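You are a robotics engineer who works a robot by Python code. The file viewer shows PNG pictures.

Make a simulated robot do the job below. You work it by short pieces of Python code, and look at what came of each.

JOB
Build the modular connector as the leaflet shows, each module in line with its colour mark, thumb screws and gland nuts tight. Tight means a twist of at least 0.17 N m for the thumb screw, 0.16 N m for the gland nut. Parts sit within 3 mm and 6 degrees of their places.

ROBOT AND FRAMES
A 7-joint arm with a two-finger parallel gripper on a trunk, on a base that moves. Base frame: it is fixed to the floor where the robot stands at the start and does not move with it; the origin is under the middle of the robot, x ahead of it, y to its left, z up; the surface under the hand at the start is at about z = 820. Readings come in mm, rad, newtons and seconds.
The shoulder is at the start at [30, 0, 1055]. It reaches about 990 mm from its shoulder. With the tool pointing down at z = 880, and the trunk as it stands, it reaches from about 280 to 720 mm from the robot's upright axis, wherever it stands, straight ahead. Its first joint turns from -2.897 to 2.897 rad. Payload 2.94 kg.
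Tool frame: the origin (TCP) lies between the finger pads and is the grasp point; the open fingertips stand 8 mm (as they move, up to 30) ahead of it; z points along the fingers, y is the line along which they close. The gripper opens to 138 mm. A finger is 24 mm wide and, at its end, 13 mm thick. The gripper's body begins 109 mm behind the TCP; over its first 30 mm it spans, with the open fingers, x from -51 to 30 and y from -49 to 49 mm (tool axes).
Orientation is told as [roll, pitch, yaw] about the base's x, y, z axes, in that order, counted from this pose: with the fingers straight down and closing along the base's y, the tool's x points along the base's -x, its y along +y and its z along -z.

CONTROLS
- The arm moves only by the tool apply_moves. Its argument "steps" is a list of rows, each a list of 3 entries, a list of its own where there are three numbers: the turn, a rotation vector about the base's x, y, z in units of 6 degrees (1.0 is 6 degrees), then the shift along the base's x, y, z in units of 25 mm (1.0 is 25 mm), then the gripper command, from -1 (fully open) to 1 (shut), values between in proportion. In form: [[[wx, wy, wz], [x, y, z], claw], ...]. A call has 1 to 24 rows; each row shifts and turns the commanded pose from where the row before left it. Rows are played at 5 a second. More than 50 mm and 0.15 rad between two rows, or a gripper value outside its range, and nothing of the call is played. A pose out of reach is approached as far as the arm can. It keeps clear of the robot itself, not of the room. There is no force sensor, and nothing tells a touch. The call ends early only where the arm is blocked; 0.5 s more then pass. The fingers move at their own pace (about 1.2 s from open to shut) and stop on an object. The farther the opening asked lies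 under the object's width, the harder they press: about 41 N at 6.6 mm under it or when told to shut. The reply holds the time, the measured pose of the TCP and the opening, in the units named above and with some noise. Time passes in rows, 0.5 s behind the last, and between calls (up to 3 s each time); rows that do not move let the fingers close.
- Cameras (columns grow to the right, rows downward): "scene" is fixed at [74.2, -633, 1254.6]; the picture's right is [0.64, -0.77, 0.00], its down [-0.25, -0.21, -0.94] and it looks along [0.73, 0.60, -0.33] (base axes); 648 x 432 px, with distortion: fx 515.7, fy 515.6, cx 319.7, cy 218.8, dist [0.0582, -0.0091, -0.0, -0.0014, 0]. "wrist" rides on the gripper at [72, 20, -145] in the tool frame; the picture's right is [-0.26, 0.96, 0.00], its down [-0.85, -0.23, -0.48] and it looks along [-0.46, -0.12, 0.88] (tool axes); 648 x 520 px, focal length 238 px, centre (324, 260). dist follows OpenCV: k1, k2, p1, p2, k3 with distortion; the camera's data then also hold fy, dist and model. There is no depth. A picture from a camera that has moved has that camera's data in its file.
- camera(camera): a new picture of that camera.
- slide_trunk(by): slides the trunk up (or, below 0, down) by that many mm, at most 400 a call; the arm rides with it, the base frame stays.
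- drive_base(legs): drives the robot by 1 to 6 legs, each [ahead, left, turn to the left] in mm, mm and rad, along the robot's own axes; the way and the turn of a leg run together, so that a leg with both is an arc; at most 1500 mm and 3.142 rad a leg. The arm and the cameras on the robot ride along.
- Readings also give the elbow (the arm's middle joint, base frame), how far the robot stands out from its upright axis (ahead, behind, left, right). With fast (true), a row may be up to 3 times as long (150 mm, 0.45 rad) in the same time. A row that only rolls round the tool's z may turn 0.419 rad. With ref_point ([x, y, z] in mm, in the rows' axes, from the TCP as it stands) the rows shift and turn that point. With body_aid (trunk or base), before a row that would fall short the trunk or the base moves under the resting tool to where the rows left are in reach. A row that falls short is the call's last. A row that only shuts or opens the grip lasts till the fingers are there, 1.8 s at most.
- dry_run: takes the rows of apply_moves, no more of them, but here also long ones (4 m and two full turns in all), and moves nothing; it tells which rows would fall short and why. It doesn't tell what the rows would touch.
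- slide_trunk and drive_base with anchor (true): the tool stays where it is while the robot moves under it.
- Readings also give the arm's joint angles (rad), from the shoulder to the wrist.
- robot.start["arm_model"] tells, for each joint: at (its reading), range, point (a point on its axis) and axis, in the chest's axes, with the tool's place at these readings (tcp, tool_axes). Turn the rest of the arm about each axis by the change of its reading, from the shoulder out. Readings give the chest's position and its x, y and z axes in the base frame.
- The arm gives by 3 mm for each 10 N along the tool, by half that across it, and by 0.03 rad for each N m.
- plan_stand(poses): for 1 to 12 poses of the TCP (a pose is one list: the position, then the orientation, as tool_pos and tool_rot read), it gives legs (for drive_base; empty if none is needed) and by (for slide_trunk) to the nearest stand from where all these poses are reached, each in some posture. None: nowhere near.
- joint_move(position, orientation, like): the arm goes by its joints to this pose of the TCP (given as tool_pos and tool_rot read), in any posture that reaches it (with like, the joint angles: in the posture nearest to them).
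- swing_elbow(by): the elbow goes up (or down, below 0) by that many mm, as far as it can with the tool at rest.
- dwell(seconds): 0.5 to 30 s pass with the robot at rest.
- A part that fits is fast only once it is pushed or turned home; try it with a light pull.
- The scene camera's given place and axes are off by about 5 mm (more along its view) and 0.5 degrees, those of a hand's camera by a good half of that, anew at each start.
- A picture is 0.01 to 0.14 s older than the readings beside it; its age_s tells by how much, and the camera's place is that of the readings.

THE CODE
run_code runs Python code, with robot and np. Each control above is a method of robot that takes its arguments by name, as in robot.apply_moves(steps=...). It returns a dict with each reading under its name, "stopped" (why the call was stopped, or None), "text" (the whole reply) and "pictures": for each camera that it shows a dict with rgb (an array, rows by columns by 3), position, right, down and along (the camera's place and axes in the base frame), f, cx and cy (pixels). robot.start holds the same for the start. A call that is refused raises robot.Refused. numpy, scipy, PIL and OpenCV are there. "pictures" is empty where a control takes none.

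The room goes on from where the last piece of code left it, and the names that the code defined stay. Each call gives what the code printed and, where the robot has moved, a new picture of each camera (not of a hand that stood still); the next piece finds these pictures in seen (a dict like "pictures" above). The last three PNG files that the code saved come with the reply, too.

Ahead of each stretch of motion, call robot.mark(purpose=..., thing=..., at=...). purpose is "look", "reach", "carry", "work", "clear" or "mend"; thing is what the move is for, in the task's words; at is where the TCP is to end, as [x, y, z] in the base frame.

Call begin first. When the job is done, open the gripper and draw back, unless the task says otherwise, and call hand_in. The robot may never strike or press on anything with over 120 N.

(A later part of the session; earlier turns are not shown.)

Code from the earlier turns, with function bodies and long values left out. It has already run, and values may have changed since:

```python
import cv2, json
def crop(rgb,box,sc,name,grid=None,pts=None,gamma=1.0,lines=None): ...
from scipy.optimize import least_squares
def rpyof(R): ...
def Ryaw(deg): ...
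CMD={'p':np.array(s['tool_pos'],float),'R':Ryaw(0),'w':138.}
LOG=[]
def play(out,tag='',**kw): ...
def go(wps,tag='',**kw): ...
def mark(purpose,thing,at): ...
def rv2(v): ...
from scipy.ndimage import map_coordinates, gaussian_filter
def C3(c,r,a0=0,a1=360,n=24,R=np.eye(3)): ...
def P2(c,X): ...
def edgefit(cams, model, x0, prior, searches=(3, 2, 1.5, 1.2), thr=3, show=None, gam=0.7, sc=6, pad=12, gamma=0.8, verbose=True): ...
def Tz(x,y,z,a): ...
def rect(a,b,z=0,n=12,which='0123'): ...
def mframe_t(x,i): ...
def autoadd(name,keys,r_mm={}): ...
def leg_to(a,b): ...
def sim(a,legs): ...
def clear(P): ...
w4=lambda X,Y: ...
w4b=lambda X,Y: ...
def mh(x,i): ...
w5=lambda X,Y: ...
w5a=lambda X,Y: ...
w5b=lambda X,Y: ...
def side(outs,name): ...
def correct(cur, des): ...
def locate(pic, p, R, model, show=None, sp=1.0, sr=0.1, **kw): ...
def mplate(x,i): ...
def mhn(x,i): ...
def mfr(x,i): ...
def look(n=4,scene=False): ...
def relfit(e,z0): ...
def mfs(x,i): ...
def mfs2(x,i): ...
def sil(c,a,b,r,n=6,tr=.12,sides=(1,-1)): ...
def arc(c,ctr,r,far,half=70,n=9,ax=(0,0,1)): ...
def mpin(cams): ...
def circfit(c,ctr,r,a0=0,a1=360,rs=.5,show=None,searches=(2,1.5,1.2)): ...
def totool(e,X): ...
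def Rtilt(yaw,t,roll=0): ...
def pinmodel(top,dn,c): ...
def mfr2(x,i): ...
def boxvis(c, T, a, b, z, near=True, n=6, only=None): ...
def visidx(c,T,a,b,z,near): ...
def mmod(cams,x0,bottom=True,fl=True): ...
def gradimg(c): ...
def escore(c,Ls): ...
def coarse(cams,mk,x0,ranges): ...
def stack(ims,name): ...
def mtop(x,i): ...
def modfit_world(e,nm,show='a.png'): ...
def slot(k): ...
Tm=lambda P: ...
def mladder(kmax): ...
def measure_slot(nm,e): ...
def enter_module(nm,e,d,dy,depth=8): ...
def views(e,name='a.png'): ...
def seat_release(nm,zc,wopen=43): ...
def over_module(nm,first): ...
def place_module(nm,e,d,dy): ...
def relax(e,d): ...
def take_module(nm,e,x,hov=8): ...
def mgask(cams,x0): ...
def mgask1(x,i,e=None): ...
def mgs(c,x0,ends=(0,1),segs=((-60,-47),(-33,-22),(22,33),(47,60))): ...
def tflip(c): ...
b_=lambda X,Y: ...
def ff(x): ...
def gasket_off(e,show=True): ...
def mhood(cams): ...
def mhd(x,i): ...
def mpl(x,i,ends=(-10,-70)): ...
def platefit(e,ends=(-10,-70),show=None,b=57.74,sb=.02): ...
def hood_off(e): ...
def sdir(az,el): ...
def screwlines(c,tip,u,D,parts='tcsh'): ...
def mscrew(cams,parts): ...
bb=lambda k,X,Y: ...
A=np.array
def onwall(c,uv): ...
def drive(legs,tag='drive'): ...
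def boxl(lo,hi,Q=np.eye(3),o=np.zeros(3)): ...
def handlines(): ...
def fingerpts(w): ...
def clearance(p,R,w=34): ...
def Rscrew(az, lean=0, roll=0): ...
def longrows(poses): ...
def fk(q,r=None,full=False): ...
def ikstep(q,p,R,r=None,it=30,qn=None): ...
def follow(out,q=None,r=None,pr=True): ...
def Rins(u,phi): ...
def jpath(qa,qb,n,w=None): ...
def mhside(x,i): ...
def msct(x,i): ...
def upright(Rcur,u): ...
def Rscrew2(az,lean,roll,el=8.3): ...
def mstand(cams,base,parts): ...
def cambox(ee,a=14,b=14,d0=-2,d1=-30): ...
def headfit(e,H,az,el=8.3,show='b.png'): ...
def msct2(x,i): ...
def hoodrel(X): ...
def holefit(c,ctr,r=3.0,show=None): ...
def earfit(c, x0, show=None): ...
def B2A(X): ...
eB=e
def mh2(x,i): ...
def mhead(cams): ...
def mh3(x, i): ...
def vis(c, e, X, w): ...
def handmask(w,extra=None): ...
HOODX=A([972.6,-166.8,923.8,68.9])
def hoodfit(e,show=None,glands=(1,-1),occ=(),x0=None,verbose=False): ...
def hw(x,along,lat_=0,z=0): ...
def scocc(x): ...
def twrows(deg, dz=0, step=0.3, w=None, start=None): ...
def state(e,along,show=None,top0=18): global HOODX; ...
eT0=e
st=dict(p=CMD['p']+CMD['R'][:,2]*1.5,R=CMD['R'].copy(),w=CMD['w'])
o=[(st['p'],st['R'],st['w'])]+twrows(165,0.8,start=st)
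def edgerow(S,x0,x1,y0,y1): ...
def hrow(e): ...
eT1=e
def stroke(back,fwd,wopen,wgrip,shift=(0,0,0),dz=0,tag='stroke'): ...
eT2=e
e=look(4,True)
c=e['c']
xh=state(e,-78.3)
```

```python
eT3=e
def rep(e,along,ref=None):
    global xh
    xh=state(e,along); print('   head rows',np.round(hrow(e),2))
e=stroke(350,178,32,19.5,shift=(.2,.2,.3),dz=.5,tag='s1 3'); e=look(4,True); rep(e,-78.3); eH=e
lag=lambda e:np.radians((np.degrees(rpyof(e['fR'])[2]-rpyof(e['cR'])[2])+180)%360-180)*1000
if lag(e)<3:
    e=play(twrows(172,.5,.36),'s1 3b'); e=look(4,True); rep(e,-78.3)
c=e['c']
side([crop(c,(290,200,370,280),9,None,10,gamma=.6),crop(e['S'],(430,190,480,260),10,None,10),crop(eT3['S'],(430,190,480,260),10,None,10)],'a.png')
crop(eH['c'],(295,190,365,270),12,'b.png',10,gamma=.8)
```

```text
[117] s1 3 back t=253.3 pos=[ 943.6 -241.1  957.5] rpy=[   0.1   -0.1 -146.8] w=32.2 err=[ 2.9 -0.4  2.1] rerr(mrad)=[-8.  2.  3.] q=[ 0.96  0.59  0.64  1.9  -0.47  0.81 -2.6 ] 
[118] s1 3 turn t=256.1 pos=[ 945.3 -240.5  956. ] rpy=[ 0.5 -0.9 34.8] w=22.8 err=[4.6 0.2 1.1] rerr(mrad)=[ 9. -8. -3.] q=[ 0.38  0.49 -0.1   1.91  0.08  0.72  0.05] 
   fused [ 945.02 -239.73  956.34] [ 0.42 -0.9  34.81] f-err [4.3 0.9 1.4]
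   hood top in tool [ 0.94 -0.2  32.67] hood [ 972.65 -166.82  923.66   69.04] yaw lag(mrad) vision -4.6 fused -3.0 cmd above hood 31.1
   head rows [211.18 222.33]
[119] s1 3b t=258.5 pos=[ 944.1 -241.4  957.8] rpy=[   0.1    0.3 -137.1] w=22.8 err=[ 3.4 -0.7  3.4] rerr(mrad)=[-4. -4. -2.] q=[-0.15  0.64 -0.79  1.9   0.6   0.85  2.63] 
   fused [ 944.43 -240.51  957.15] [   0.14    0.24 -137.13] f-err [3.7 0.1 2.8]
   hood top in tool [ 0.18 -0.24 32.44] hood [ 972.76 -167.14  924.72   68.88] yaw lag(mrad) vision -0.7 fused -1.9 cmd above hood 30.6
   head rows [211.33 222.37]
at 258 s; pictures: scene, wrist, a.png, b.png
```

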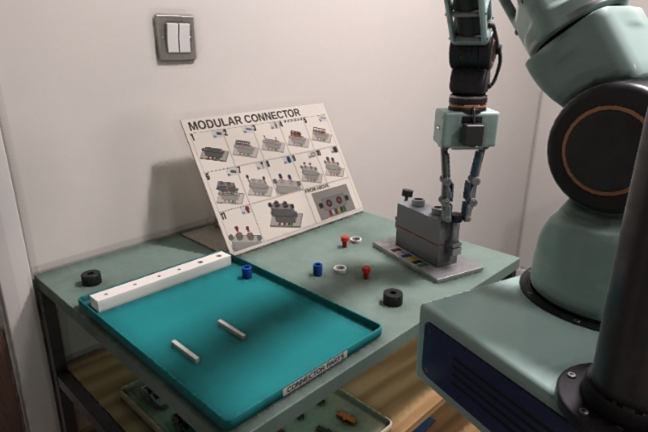

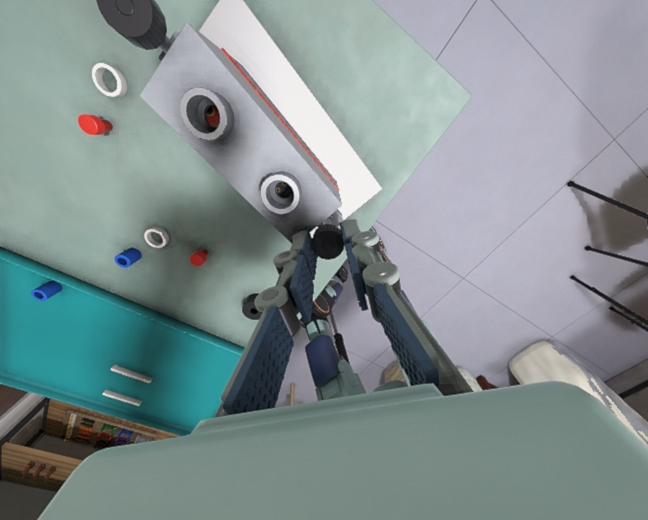

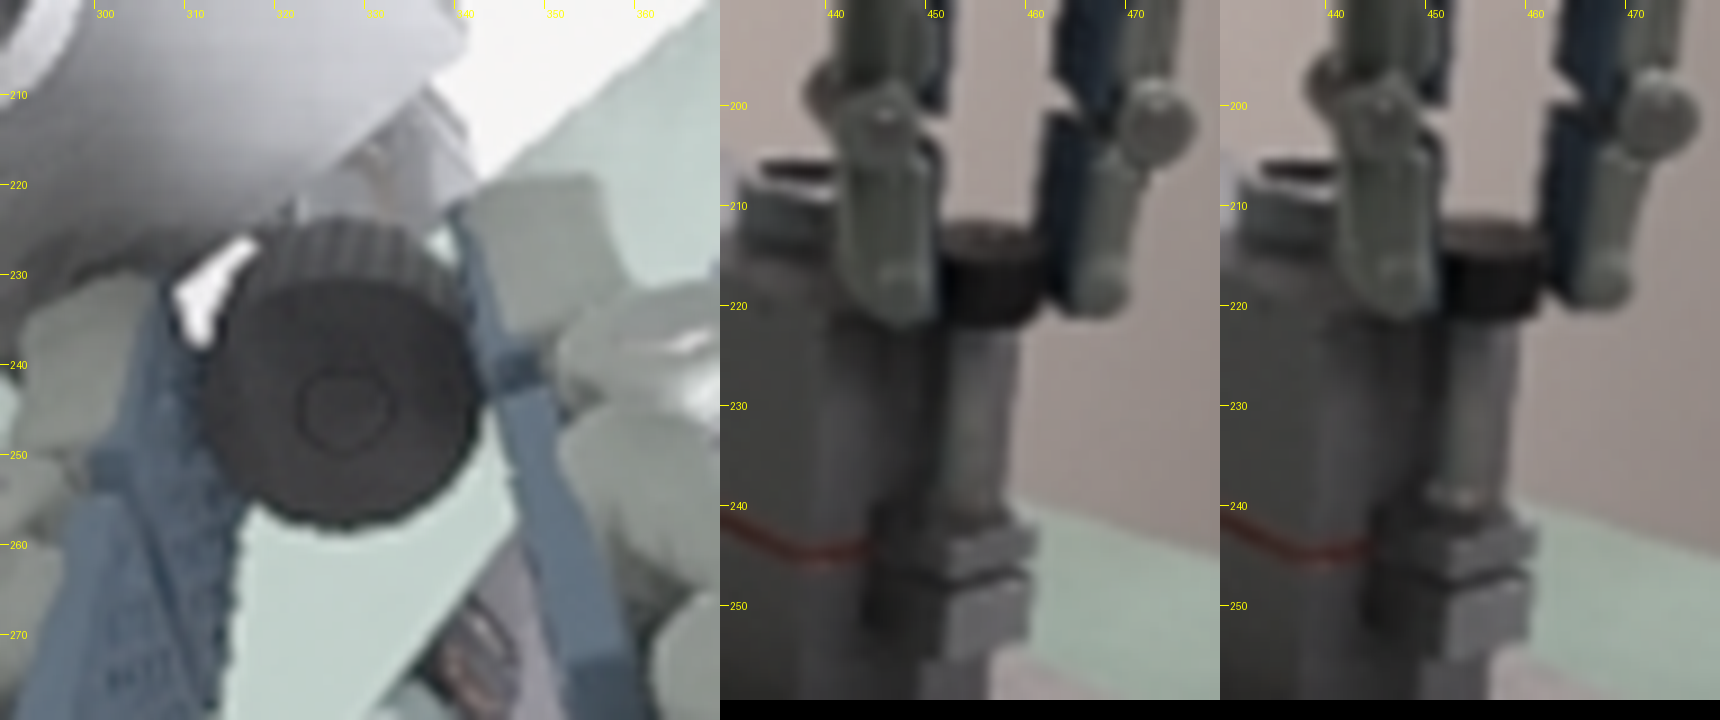

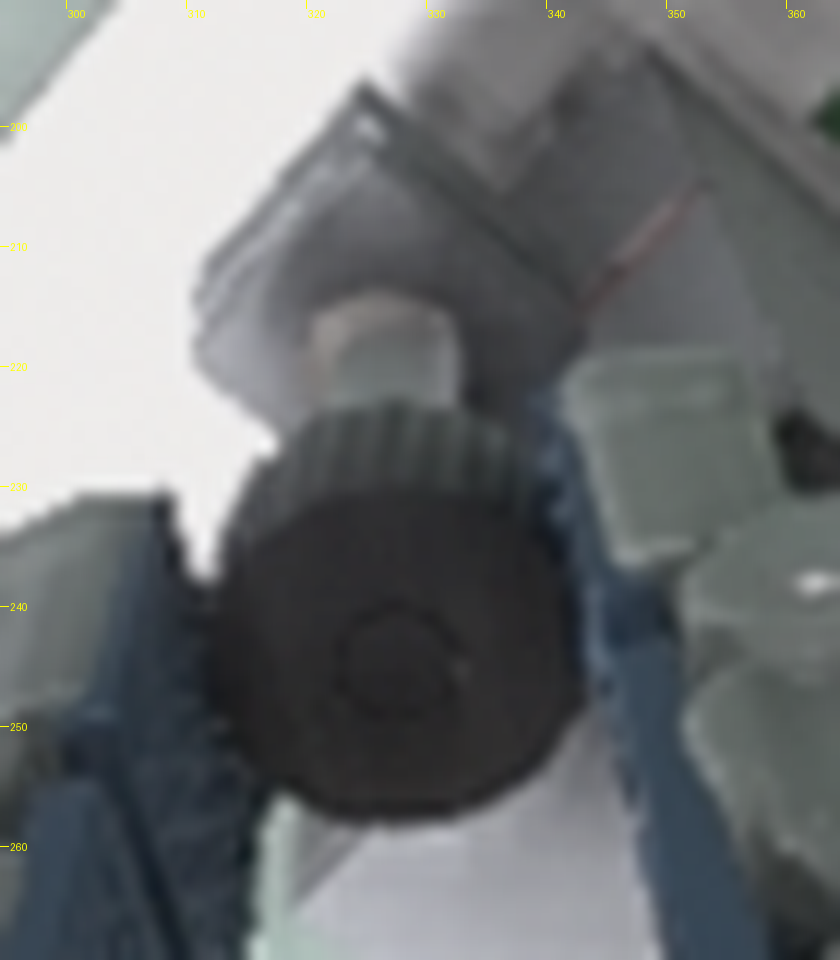

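```python
def edgerow(S,x0,x1,y0,y1,g_=1.):
    g=(S['rgb'].astype(float)[y0:y1+1,x0:x1+1].mean(2)/255)**g_; p=g.mean(1)
    a,b=p[0],p[-1]; return y0-.5+((p-b)/(a-b)).sum()
Es=[eB,LOG[111],eT0,eT1,eT2,eT3,eH,e]
for x in Es: print(np.round([edgerow(x['S'],455,457,206,213,g) for g in(1,1.5)],2), x['S']['rgb'][207:215,456].mean(1).round(0))
def shiftof(a,b,box):
    x0,y0,x1,y1=box; A_=a['rgb'].astype(float).mean(2); B_=b['rgb'].astype(float).mean(2)
    yy,xx=np.mgrid[y0:y1,x0:x1]
    f=lambda t:(map_coordinates(B_,[yy+t[1],xx+t[0]],order=3)*t[2]+t[3]-A_[yy,xx]).ravel()
    return least_squares(f,[0,0,1,0],loss='soft_l1',f_scale=3,diff_step=1e-3,x_scale=[1,1,.1,10]).x[:2]
for x in Es[3:]:
    print([shiftof(eT0['S'],x['S'],bx).round(2) for bx in[(410,194,427,203),(394,198,410,208),(420,232,440,249),(452,243,463,256),(425,255,470,280)]])
side([crop(x['S'],(440,228,468,258),16,None,10,gamma=.7) for x in(eB,eT3,eH,e)],'a.png')
```

```text
[210.24 210.2 ] [157. 157. 157. 133.  88.  83.  85.  61.]
[210.29 210.25] [158. 158. 157. 132.  76.  66.  70.  52.]
[210.31 210.25] [156. 157. 157. 130.  72.  59.  62.  45.]
[210.57 210.5 ] [156. 156. 157. 141.  75.  61.  57.  54.]
[210.71 210.66] [157. 157. 158. 151.  86.  56.  58.  59.]
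[211.26 211.18] [156. 155. 156. 155. 120.  76.  61.  62.]
[211.37 211.29] [156. 155. 156. 156. 129.  68.  54.  56.]
[211.54 211.46] [156. 156. 156. 156. 136.  80.  57.  50.]
[array([-0.01,  0.01]), array([0.  , 0.01]), array([-0.13, -0.13]), array([0.01, 0.01]), array([ 0.  , -0.02])]
[array([-0.09, -0.02]), array([ 0.04, -0.05]), array([-0.06, -0.08]), array([0.09, 0.06]), array([-0.01, -0.03])]
[array([-0.02, -0.01]), array([0.02, 0.01]), array([-0.13, -0.09]), array([-0.  ,  0.02]), array([-0.01, -0.02])]
[array([0.  , 0.01]), array([0.05, 0.02]), array([-0.16, -0.1 ]), array([-0.01,  0.02]), array([-0.  , -0.02])]
[array([-0.01, -0.01]), array([0.05, 0.02]), array([-0.14, -0.09]), array([-0.01,  0.  ]), array([-0.01, -0.02])]
at 258 s; pictures: a.png
```

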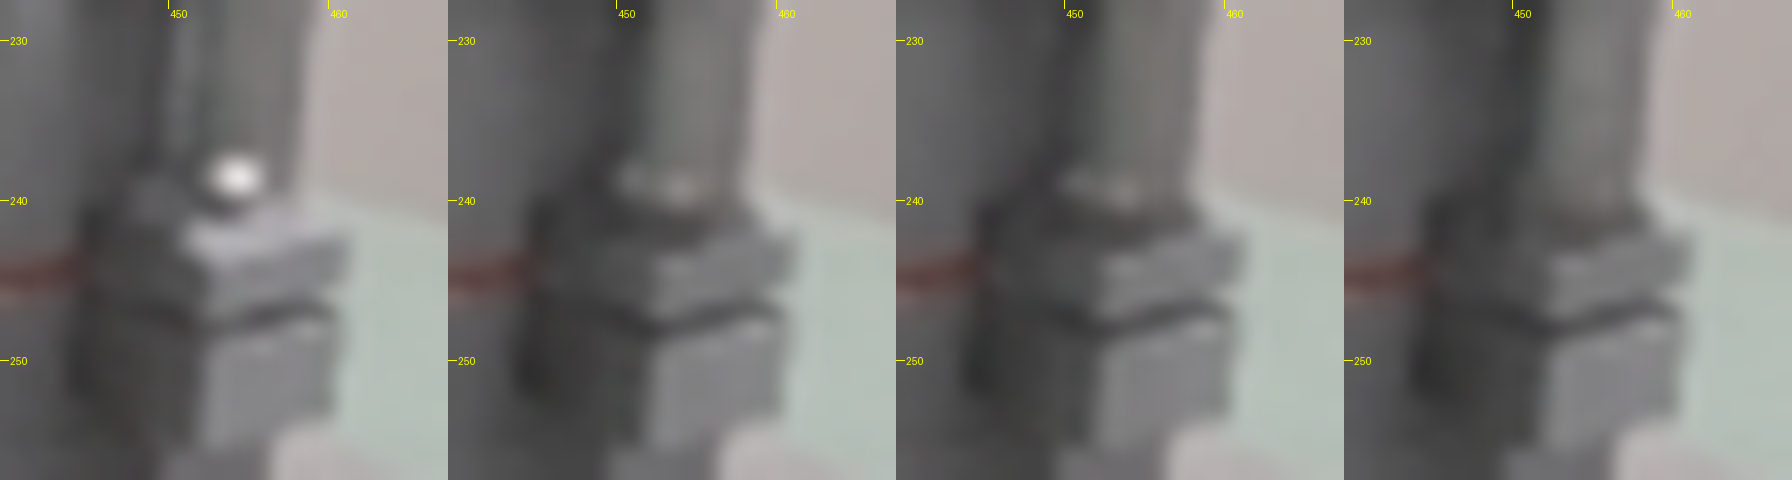

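```python
def hrow(e): return edgerow(e['S'],454,457,206,214,1.5),edgerow(e['S'],454,457,218,224,1.5)
eT4=e; print(np.round(hrow(e),2))
e=stroke(350,178,32,19.5,shift=(0,0,.9),dz=.4,tag='s1 4'); e=look(4,True); rep(e,-78.3); eH=e
if lag(e)<2:
    e=play(twrows(172,.4,.36),'s1 4b'); e=look(4,True); rep(e,-78.3)
c=e['c']
side([crop(c,(290,200,370,280),9,None,10,gamma=.6),crop(e['S'],(430,190,480,260),10,None,10),crop(eT4['S'],(430,190,480,260),10,None,10)],'a.png')
```

```text
[211.55 222.47]
[120] s1 4 back t=262.6 pos=[ 943.3 -240.4  957.9] rpy=[   0.1   -0.2 -146.9] w=31.4 err=[2.6 0.3 2.6] rerr(mrad)=[-9.  3.  2.] q=[ 0.97  0.59  0.65  1.89 -0.48  0.82 -2.59] 
[121] s1 4 turn t=265.7 pos=[ 945.1 -240.5  956.3] rpy=[ 0.6 -0.7 34.5] w=23.9 err=[4.4 0.2 1.4] rerr(mrad)=[ 9. -4. -8.] q=[ 0.39  0.5  -0.09  1.91  0.08  0.73  0.06] 
   fused [ 945.62 -240.63  956.4 ] [ 0.56 -0.76 34.59] f-err [4.9 0.  1.5]
   hood top in tool [ 0.34  0.11 32.36] hood [ 973.53 -167.13  924.03   68.99] yaw lag(mrad) vision -7.5 fused -6.8 cmd above hood 31.1
   head rows [211.9  222.82]
[122] s1 4b t=268.0 pos=[ 943.8 -240.8  958. ] rpy=[   0.1   -0.2 -137.2] w=23.9 err=[ 3.1 -0.2  3.5] rerr(mrad)=[-10.   3.  -2.] q=[-0.15  0.64 -0.79  1.89  0.59  0.86  2.64] 
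   fused [ 944.28 -239.88  957.61] [   0.14   -0.23 -137.16] f-err [3.6 0.8 3.1]
   hood top in tool [ 0.26 -0.27 32.9 ] hood [ 972.57 -166.66  924.71   68.79] yaw lag(mrad) vision 0.4 fused -2.4 cmd above hood 30.7
   head rows [211.97 222.92]
at 268 s; pictures: scene, wrist, a.png
```

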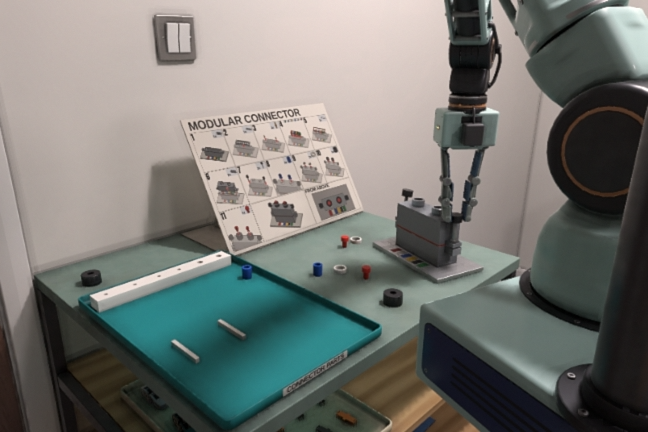

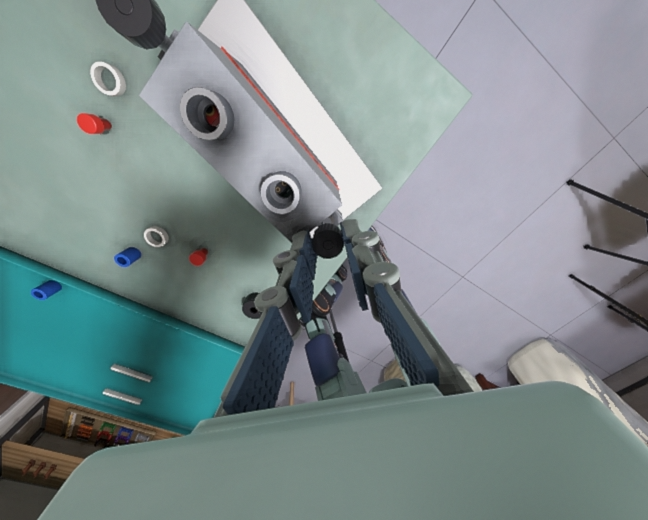

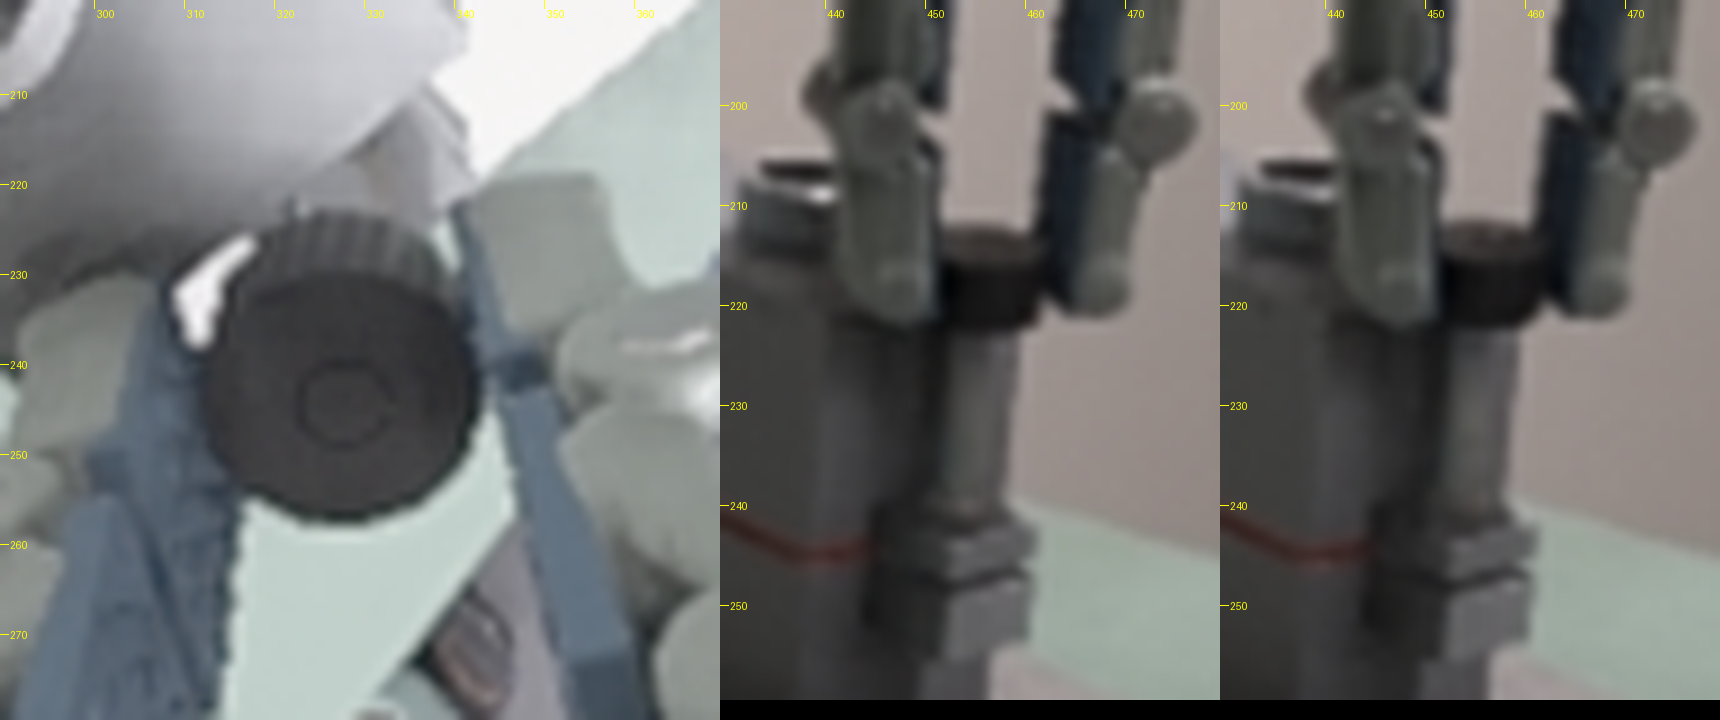

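```python
eT5=e
e=stroke(350,118,32,19.5,shift=(0,0,0),dz=.2,tag='s1 5'); e=look(4,True); rep(e,-78.3); Es5=[e]
for k in range(2):
    if lag(e)<3:
        e=play(twrows(116,.2,.36),'s1 5b'); e=look(4,True); rep(e,-78.3); Es5.append(e)
side([crop(x['c'],(300,210,355,265),10,None,10,gamma=.6) for x in Es5],'a.png')
side([crop(x['S'],(435,200,475,255),10,None,10) for x in [eT5]+Es5],'b.png')
```

```text
[123] s1 5 back t=272.1 pos=[ 941.5 -240.1  956.4] rpy=[   0.5   -0.1 -147. ] w=32.1 err=[0.8 0.5 1.9] rerr(mrad)=[-14.  -2.   0.] q=[ 0.97  0.59  0.65  1.9  -0.49  0.82 -2.58] 
[124] s1 5 turn t=274.3 pos=[ 944.3 -239.5  957.2] rpy=[ 0.1 -0.9 94.7] w=23.2 err=[3.6 1.1 2.9] rerr(mrad)=[ 9.  4. -5.] q=[ 0.6   0.5   0.17  1.9  -0.1   0.74 -0.85] 
   fused [ 944.   -239.62  956.12] [ 0.15 -0.93 94.73] f-err [3.3 1.  1.8]
   hood top in tool [ 3.14  0.55 28.94] hood [ 971.71 -169.25  927.14   68.96] yaw lag(mrad) vision -4.4 fused -4.2 cmd above hood 30.5
   head rows [212.84 222.42]
[125] s1 5b t=276.1 pos=[ 941.8 -239.9  957. ] rpy=[  0.6  -0.3 -21.3] w=23.6 err=[1.1 0.7 2.9] rerr(mrad)=[ 2. -9. -4.] q=[ 0.2   0.51 -0.32  1.91  0.24  0.74  0.91] 
   fused [ 942.83 -239.82  956.77] [  0.69  -0.29 -21.27] f-err [2.1 0.8 2.7]
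   hood top in tool [-2.03 -0.49 30.73] hood [ 973.12 -167.72  926.05   68.82] yaw lag(mrad) vision -2.0 fused -4.4 cmd above hood 30.3
   head rows [212.3  221.52]
[126] s1 5b t=278.0 pos=[ 943.7 -241.   957.4] rpy=[   0.3    0.  -137.3] w=23.7 err=[ 3.  -0.4  3.5] rerr(mrad)=[-10.  -3.  -6.] q=[-0.15  0.64 -0.78  1.9   0.59  0.85  2.65] 
   fused [ 943.94 -240.02  957.18] [   0.32    0.05 -137.37] f-err [3.2 0.6 3.3]
   hood top in tool [ 1.13  1.33 31.17] hood [ 973.49 -167.1   926.02   69.3 ] yaw lag(mrad) vision -12.1 fused -6.1 cmd above hood 30.1
   head rows [212.14 223.2 ]
at 278 s; pictures: scene, wrist, a.png, b.png
```

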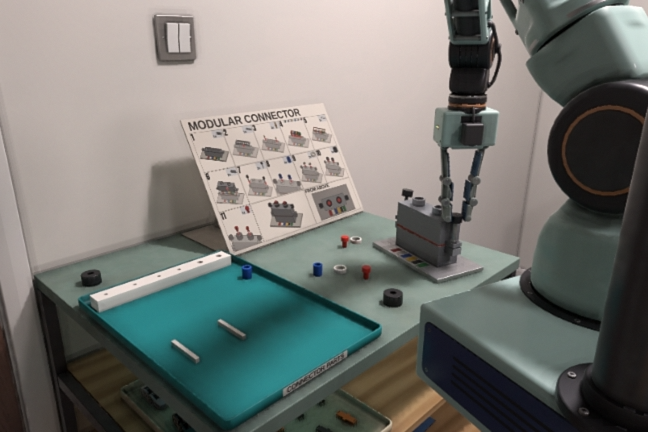

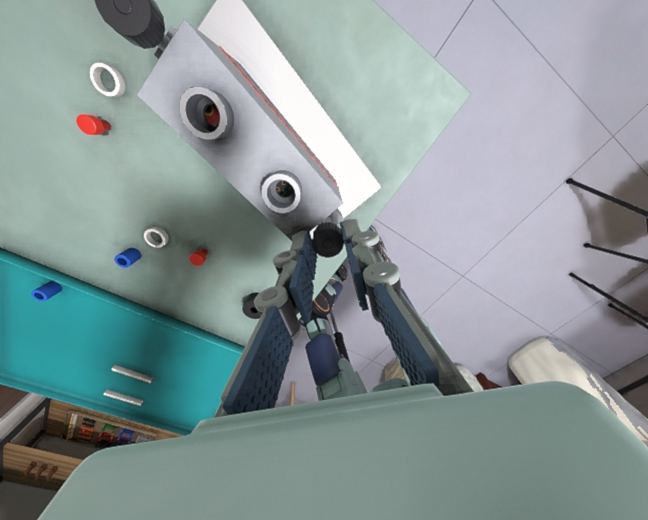

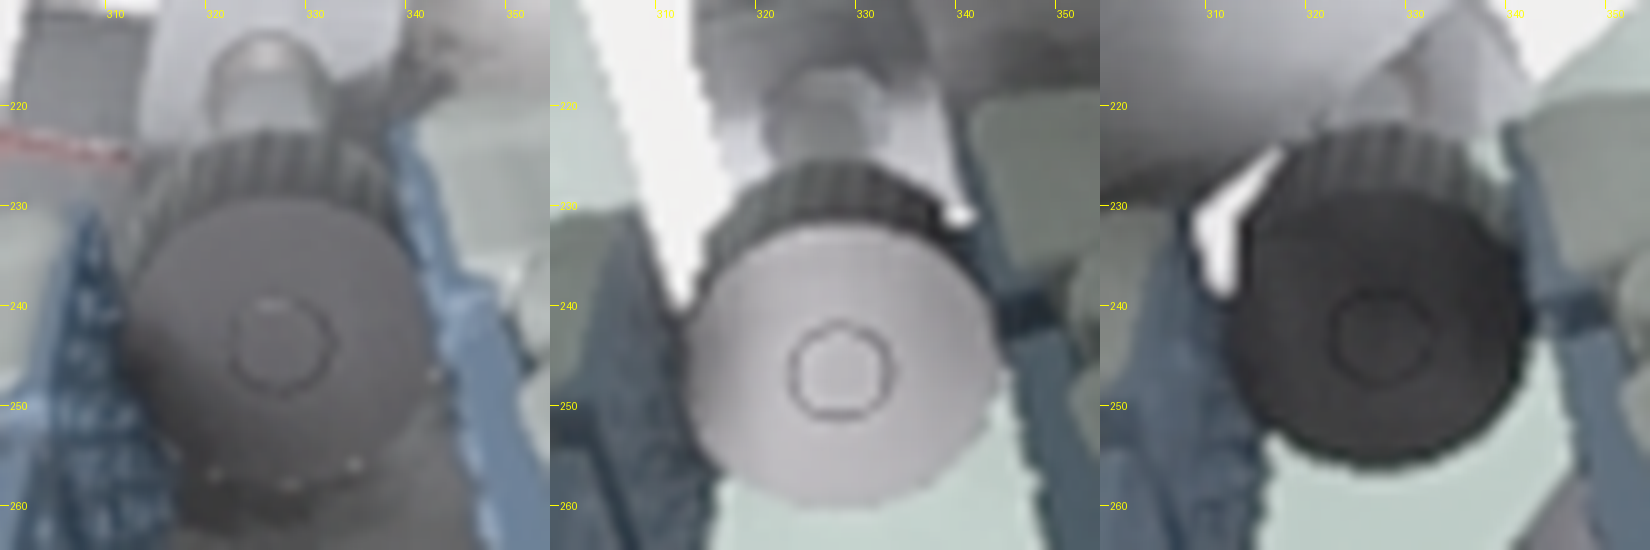

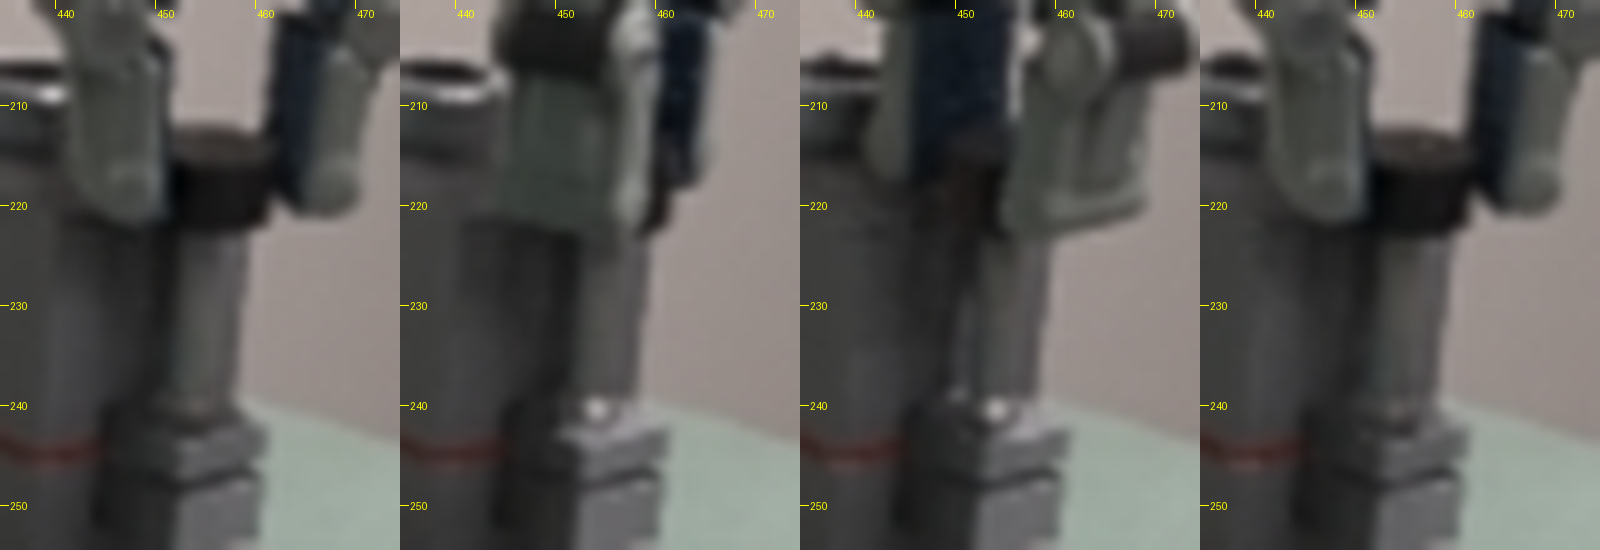

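```python
for x in [eT5]+Es5:
    print([shiftof(eT0['S'],x['S'],bx).round(2) for bx in[(410,194,427,203),(394,198,410,208),(396,218,420,240),(420,232,440,249),(452,243,463,256),(425,255,470,280),(400,186,414,198)]])
stack([side([crop(x['S'],(388,182,470,272),7,None,10,gamma=.7) for x in(eT5,Es5[0])],None) if False else crop(eT5['S'],(388,182,470,272),7,None,10,gamma=.7)],None) if False else None
side([crop(x['S'],(388,182,470,272),8,None,10,gamma=.7) for x in(eT5,Es5[0],e)],'a.png')
side([crop(x['c'],(120,0,390,270),3,None,20,gamma=.8) for x in(eT5,e)],'b.png')
```

```text
[array([-0.,  0.]), array([ 0.06, -0.  ]), array([ 0.05, -0.04]), array([-0.32, -0.21]), array([-0.02,  0.04]), array([-0.02, -0.02]), array([ 0.04, -0.01])]
[array([ 0.17, -0.26]), array([ 0.18, -0.36]), array([-0.04, -0.2 ]), array([-0.03, -0.05]), array([0.13, 0.19]), array([-0.03, -0.02]), array([ 0.05, -0.01])]
[array([ 0.26, -0.55]), array([ 0.06, -0.84]), array([ 0.02, -0.46]), array([-0.5 , -0.44]), array([0.12, 0.12]), array([-0.01,  0.01]), array([-0.19,  0.03])]
[array([ 0.43, -0.78]), array([ 0.29, -0.96]), array([ 0.01, -0.6 ]), array([-0.35, -0.4 ]), array([ 0.04, -0.01]), array([-0.01, -0.02]), array([ 0.08, -0.04])]
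at 278 s; pictures: a.png, b.png
```

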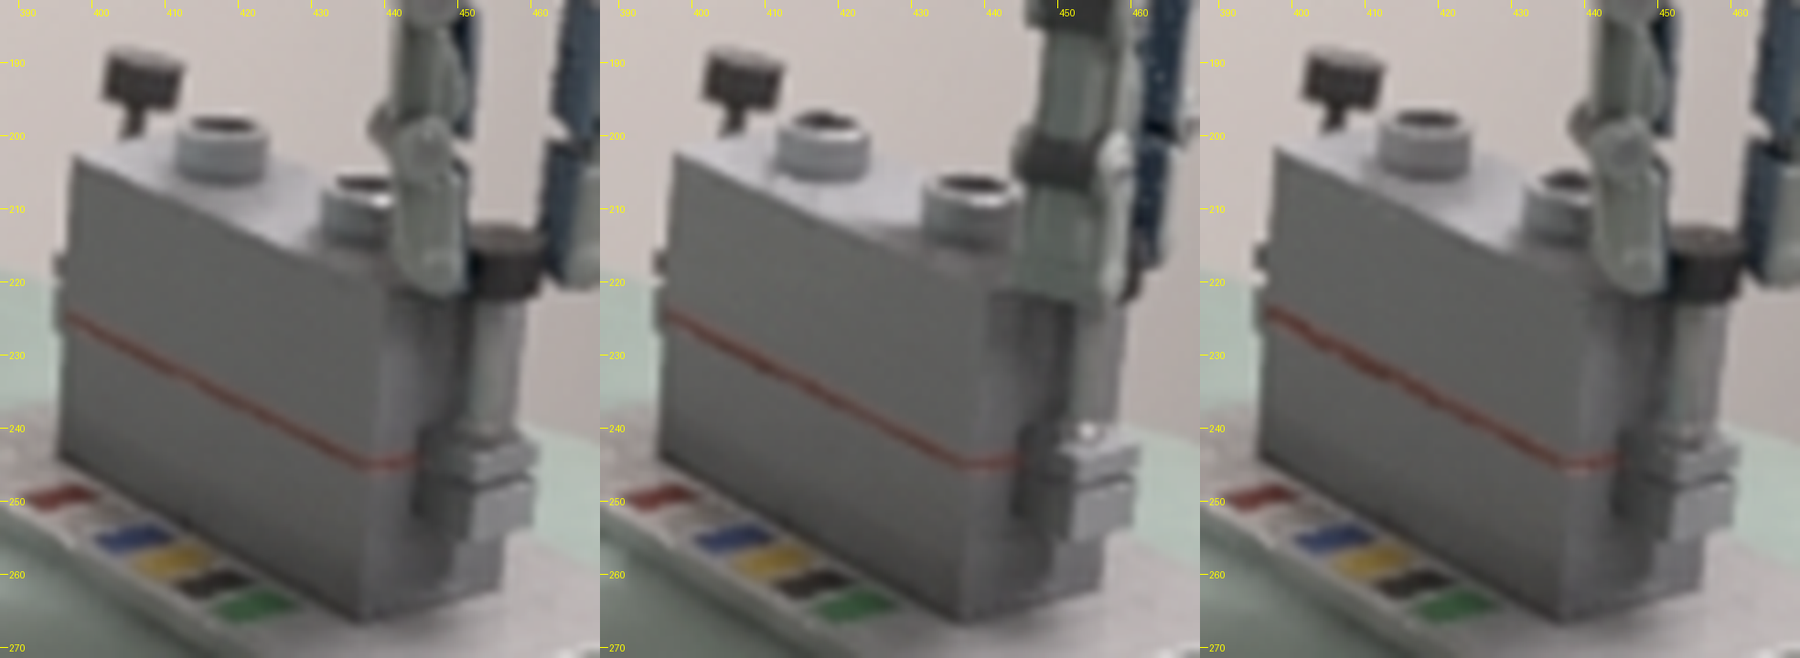

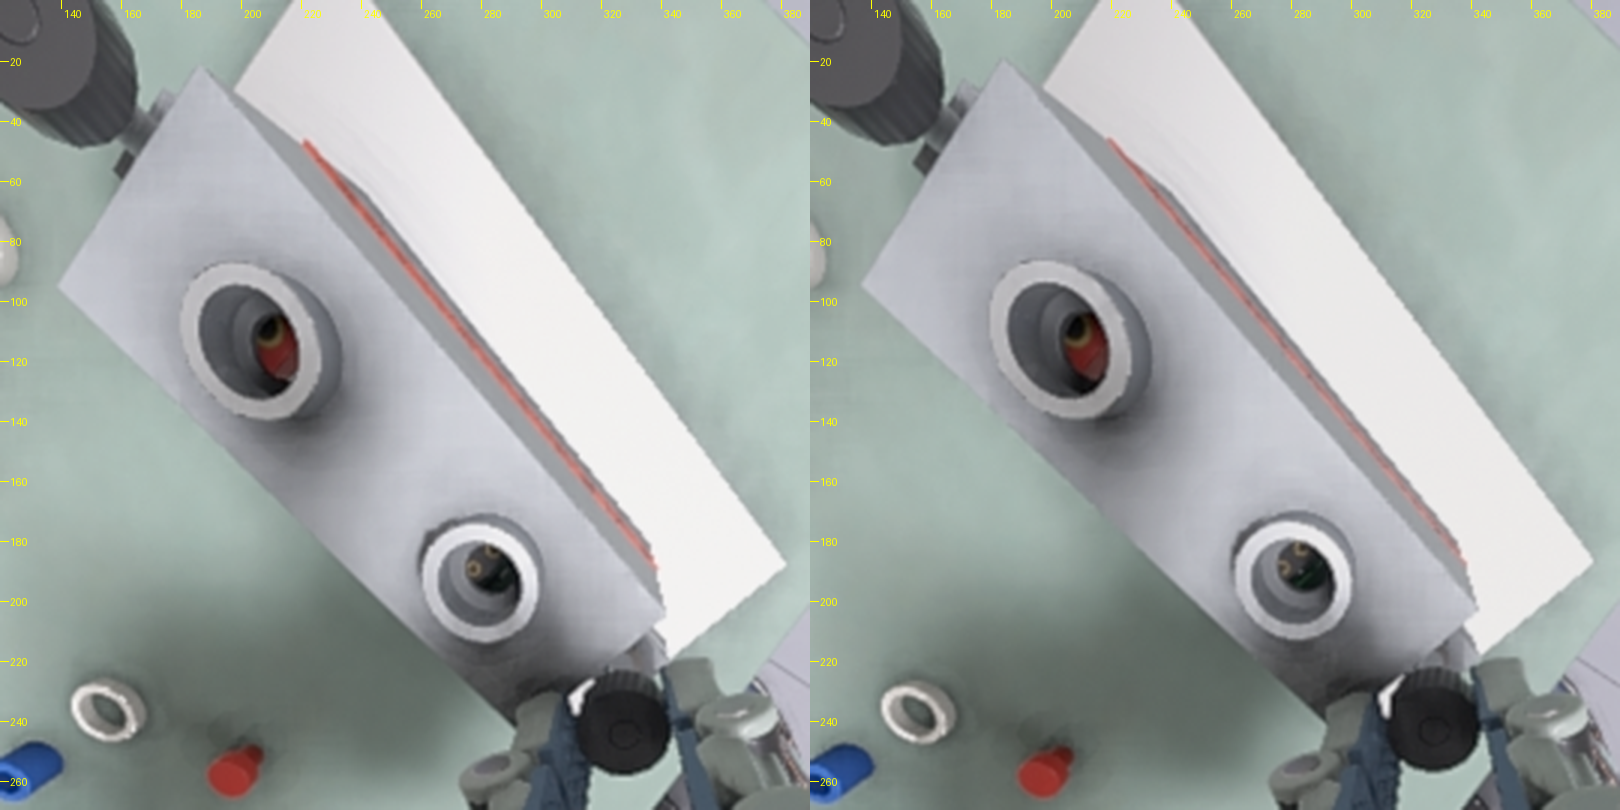

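```python
def hood6(e,x0=None,show=None,glands=(1,-1),occ=None):
    c=e['c']; x0=HOODX if x0 is None else x0; T0=Tz(*x0[:4])
    L=rect(66.26,25,n=24)
    for sg in glands: L+=[C3([sg*30.15,0,14.23],12.8,n=28),C3([sg*30.15,0,14.23],9.06,n=22)]
    m=handmask(e['w']); occ=scocc(x0[:4]) if occ is None else occ
    for ctr,r,h in occ:
        V=np.vstack([C3(ctr,r),C3(A(ctr)+[0,0,h],r)]); cv2.fillConvexPoly(m,cv2.convexHull(P2(c,V).round().astype(np.int32)),1)
    K=[]
    for l in L:
        U=P2(c,T0(l)); u=np.clip(U[:,0].round().astype(int),0,647); v=np.clip(U[:,1].round().astype(int),0,519)
        idx=np.where((m[v,u]==0)&(U[:,0]>4)&(U[:,0]<643)&(U[:,1]>4))[0]
        for seg in np.split(idx,np.where(np.diff(idx)>1)[0]+1):
            if len(seg)>=3: K.append(l[seg])
    def mod(x,i):
        Q=rv2(np.radians([x[5],-x[4],0])); return [Tz(*x[:4])(l@Q.T) for l in K]
    return edgefit([c],mod,np.r_[x0[:4],0,0],[2,2,2,1,2,2],show=show,sc=4,searches=(4,3,2,1.5,1.2))
for x in(eT3,eT4,eT5,e):
    h=hood6(x,show='a.png'); 
    try: print('   plate',platefit(x))
    except Exception as ex: print(ex)
for x in(eT0,eT5,e):
    print(x['S']['rgb'][242:252,456].mean(1).round(0), (x['S']['rgb'][241:249,436:441,0].astype(float)-x['S']['rgb'][241:249,436:441,1]).mean(1).round(0))
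```

```text
fit [ 971.74 -167.93  923.05   69.12   -0.35   -0.05] sd [0.03 0.04 0.11 0.04 0.09 0.12] rms px 0.31
fit [ 970.93 -169.34  829.28   69.48   57.74] sd [0.37 0.26 0.8  0.22 0.02] rms px 0.22
   plate [ 970.93 -169.34  829.28   69.48   57.74]
fit [ 972.83 -167.17  925.03   69.     -0.45    0.03] sd [0.03 0.04 0.11 0.04 0.09 0.13] rms px 0.32
fit [ 972.28 -170.14  826.28   68.9    57.74] sd [0.33 0.21 0.65 0.19 0.02] rms px 0.19
   plate [ 972.28 -170.14  826.28   68.9    57.74]
fit [ 972.65 -166.71  925.08   68.92   -0.49    0.01] sd [0.03 0.04 0.11 0.04 0.09 0.12] rms px 0.31
fit [ 971.6  -169.59  827.26   69.07   57.74] sd [0.46 0.25 0.76 0.27 0.02] rms px 0.25
   plate [ 971.6  -169.59  827.26   69.07   57.74]
fit [ 973.35 -167.02  925.34   69.12    0.83    0.07] sd [0.03 0.04 0.11 0.04 0.09 0.13] rms px 0.31
fit [ 972.94 -166.92  832.47   68.89   57.74] sd [0.5  0.23 0.72 0.3  0.02] rms px 0.24
   plate [ 972.94 -166.92  832.47   68.89   57.74]
[ 66.  85.  88.  87.  84.  54.  70. 108. 101.  99.] [ 1.  2.  7. 14. 18. 13.  6.  2.]
[ 65.  89.  91.  91.  89.  59.  68. 104. 101.  97.] [ 1.  2.  6. 14. 17. 13.  5.  1.]
[ 67.  75.  92.  90.  88.  70.  77. 103. 100.  99.] [ 0.  2.  8. 15. 18. 13.  5.  2.]
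at 278 s; pictures: a.png
```

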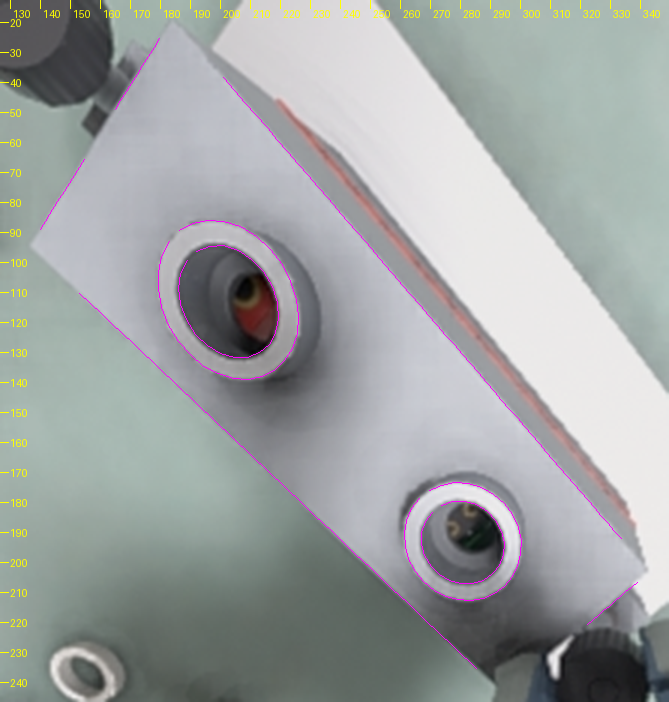

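```python
mark('mend','thumb screw',e['fp'])
yaw0=np.degrees(rpyof(CMD['R'])[2]); back=68.9-yaw0; print(yaw0,back)
e=play(twrows(-back,-.6,.36),'s1 ease'); e=look(4,True)
print([shiftof(eT0['S'],e['S'],bx).round(2) for bx in[(410,194,427,203),(394,198,410,208),(396,218,420,240)]])
side([crop(x['S'],(388,182,470,272),8,None,10,gamma=.7) for x in(eT5,e)],'a.png')
```

```text
-137.02351230352727 205.92351230352727
[127] s1 ease t=280.5 pos=[ 944.4 -239.1  957.5] rpy=[ 0.2 -1.  68.5] w=23.3 err=[3.7 1.5 3. ] rerr(mrad)=[10. -3. -7.] q=[ 0.51  0.49  0.05  1.91 -0.02  0.73 -0.45] 
   fused [ 945.17 -238.92  956.88] [ 0.21 -0.94 68.5 ] f-err [4.5 1.7 2.4]
[array([ 0.06, -0.02]), array([ 0.06, -0.06]), array([ 0.08, -0.02])]
at 280 s; pictures: scene, wrist, a.png
```

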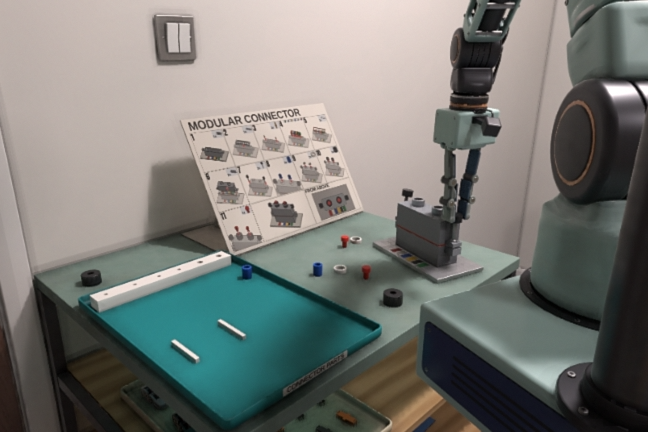

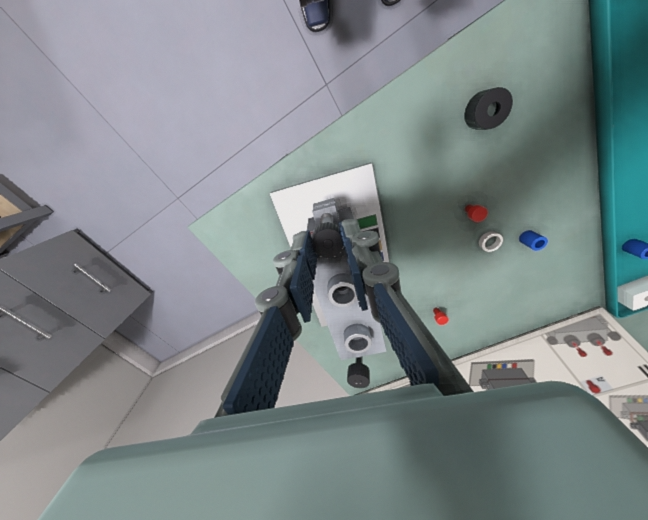

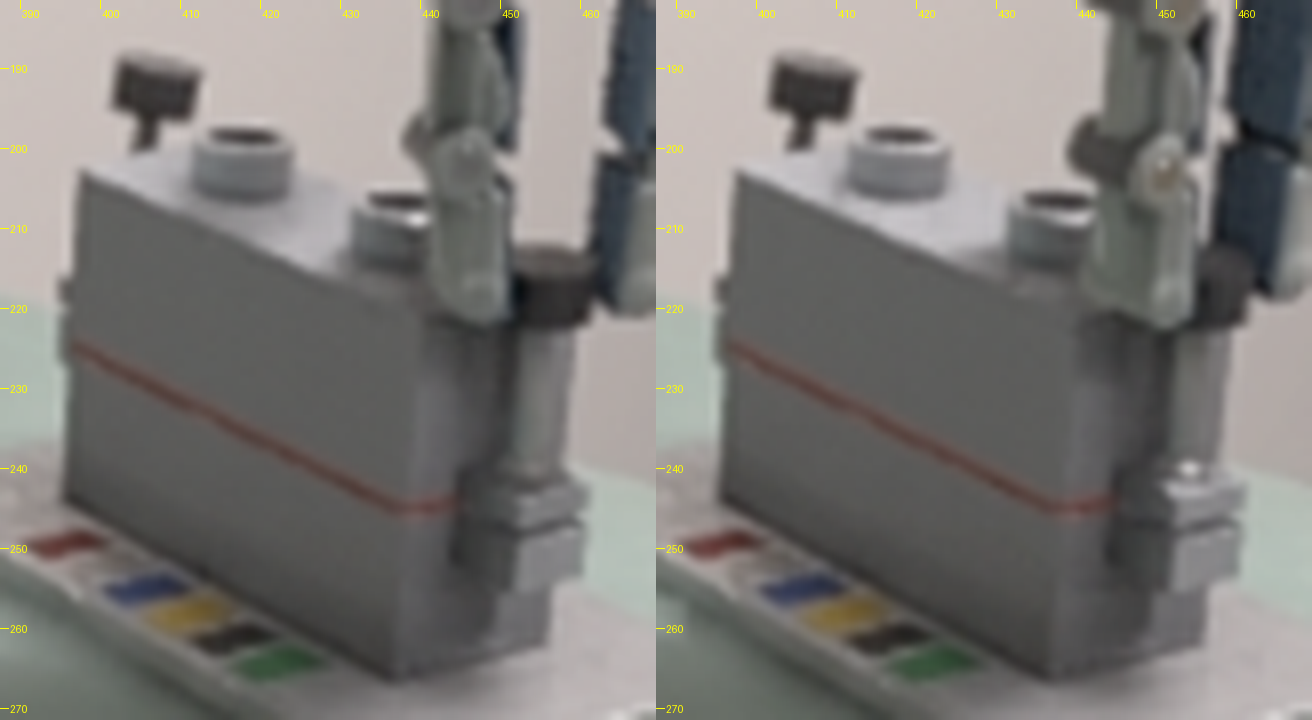

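```python
p_=CMD['p'].copy(); R_=CMD['R'].copy()
off=A([3.4,.8,2.0])           # usual reading minus command here
t2=hw(HOODX,78.3,0,37.5); 
mark('reach','thumb screw',t2)
play([(p_,R_,34)],'rel s1')
Rv=correct((e['fp'],e['fR']),(t2,Ryaw(68.9)))[1]
pc=t2-off
e=go([(p_+[0,0,32],None,38,25),(pc+[0,0,28],Rv,54,40),(pc+[0,0,20],None,None,15)],'over s2'); e=look(4,True); c=e['c']
xh=hoodfit(e,'b.png',occ=scocc(HOODX),verbose=True); print('axis in tool',totool(e,hw(xh,78.3,0,0)))
x2=edgefit([c],mhead([c]),hw(xh,78.3,-10,21),[3,3,.5],show='c.png',sc=8); print('head top',totool(e,x2))
side([crop(c,(270,170,390,290),7,None,10,gamma=.7),crop(e['S'],(380,160,450,240),10,None,10)],'a.png')
```

```text
[128] rel s1 t=281.1 pos=[ 943.6 -239.6  957.3] rpy=[ 0.4 -0.5 68.9] w=33.4 err=[2.9 1.  2.8] rerr(mrad)=[4. 4. 1.] q=[ 0.51  0.5   0.06  1.9  -0.03  0.74 -0.45] 
[129] over s2 t=283.2 pos=[999.3 -95.7 982.3] rpy=[ 0.5  0.4 68.9] w=53.9 err=[ 1.9 -1.2  3. ] rerr(mrad)=[ 7.  9. -7.] q=[ 0.38  0.81  0.06  1.24 -0.04  1.09 -0.33] 
   fused [999.18 -95.41 981.41] [ 0.51  0.37 68.95] f-err [ 1.8 -0.9  2.1]
fit [ 973.15 -167.16  924.35   69.  ] sd [0.02 0.03 0.09 0.04] rms px 0.25
axis in tool [-2.36 -1.92 57.03]
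fit [1010.35  -98.35  945.  ] sd [0.21 0.23 0.59] rms px 0.42
head top [ -1.5  -11.8   36.29]
at 283 s; pictures: scene, wrist, b.png, c.png, a.png
```

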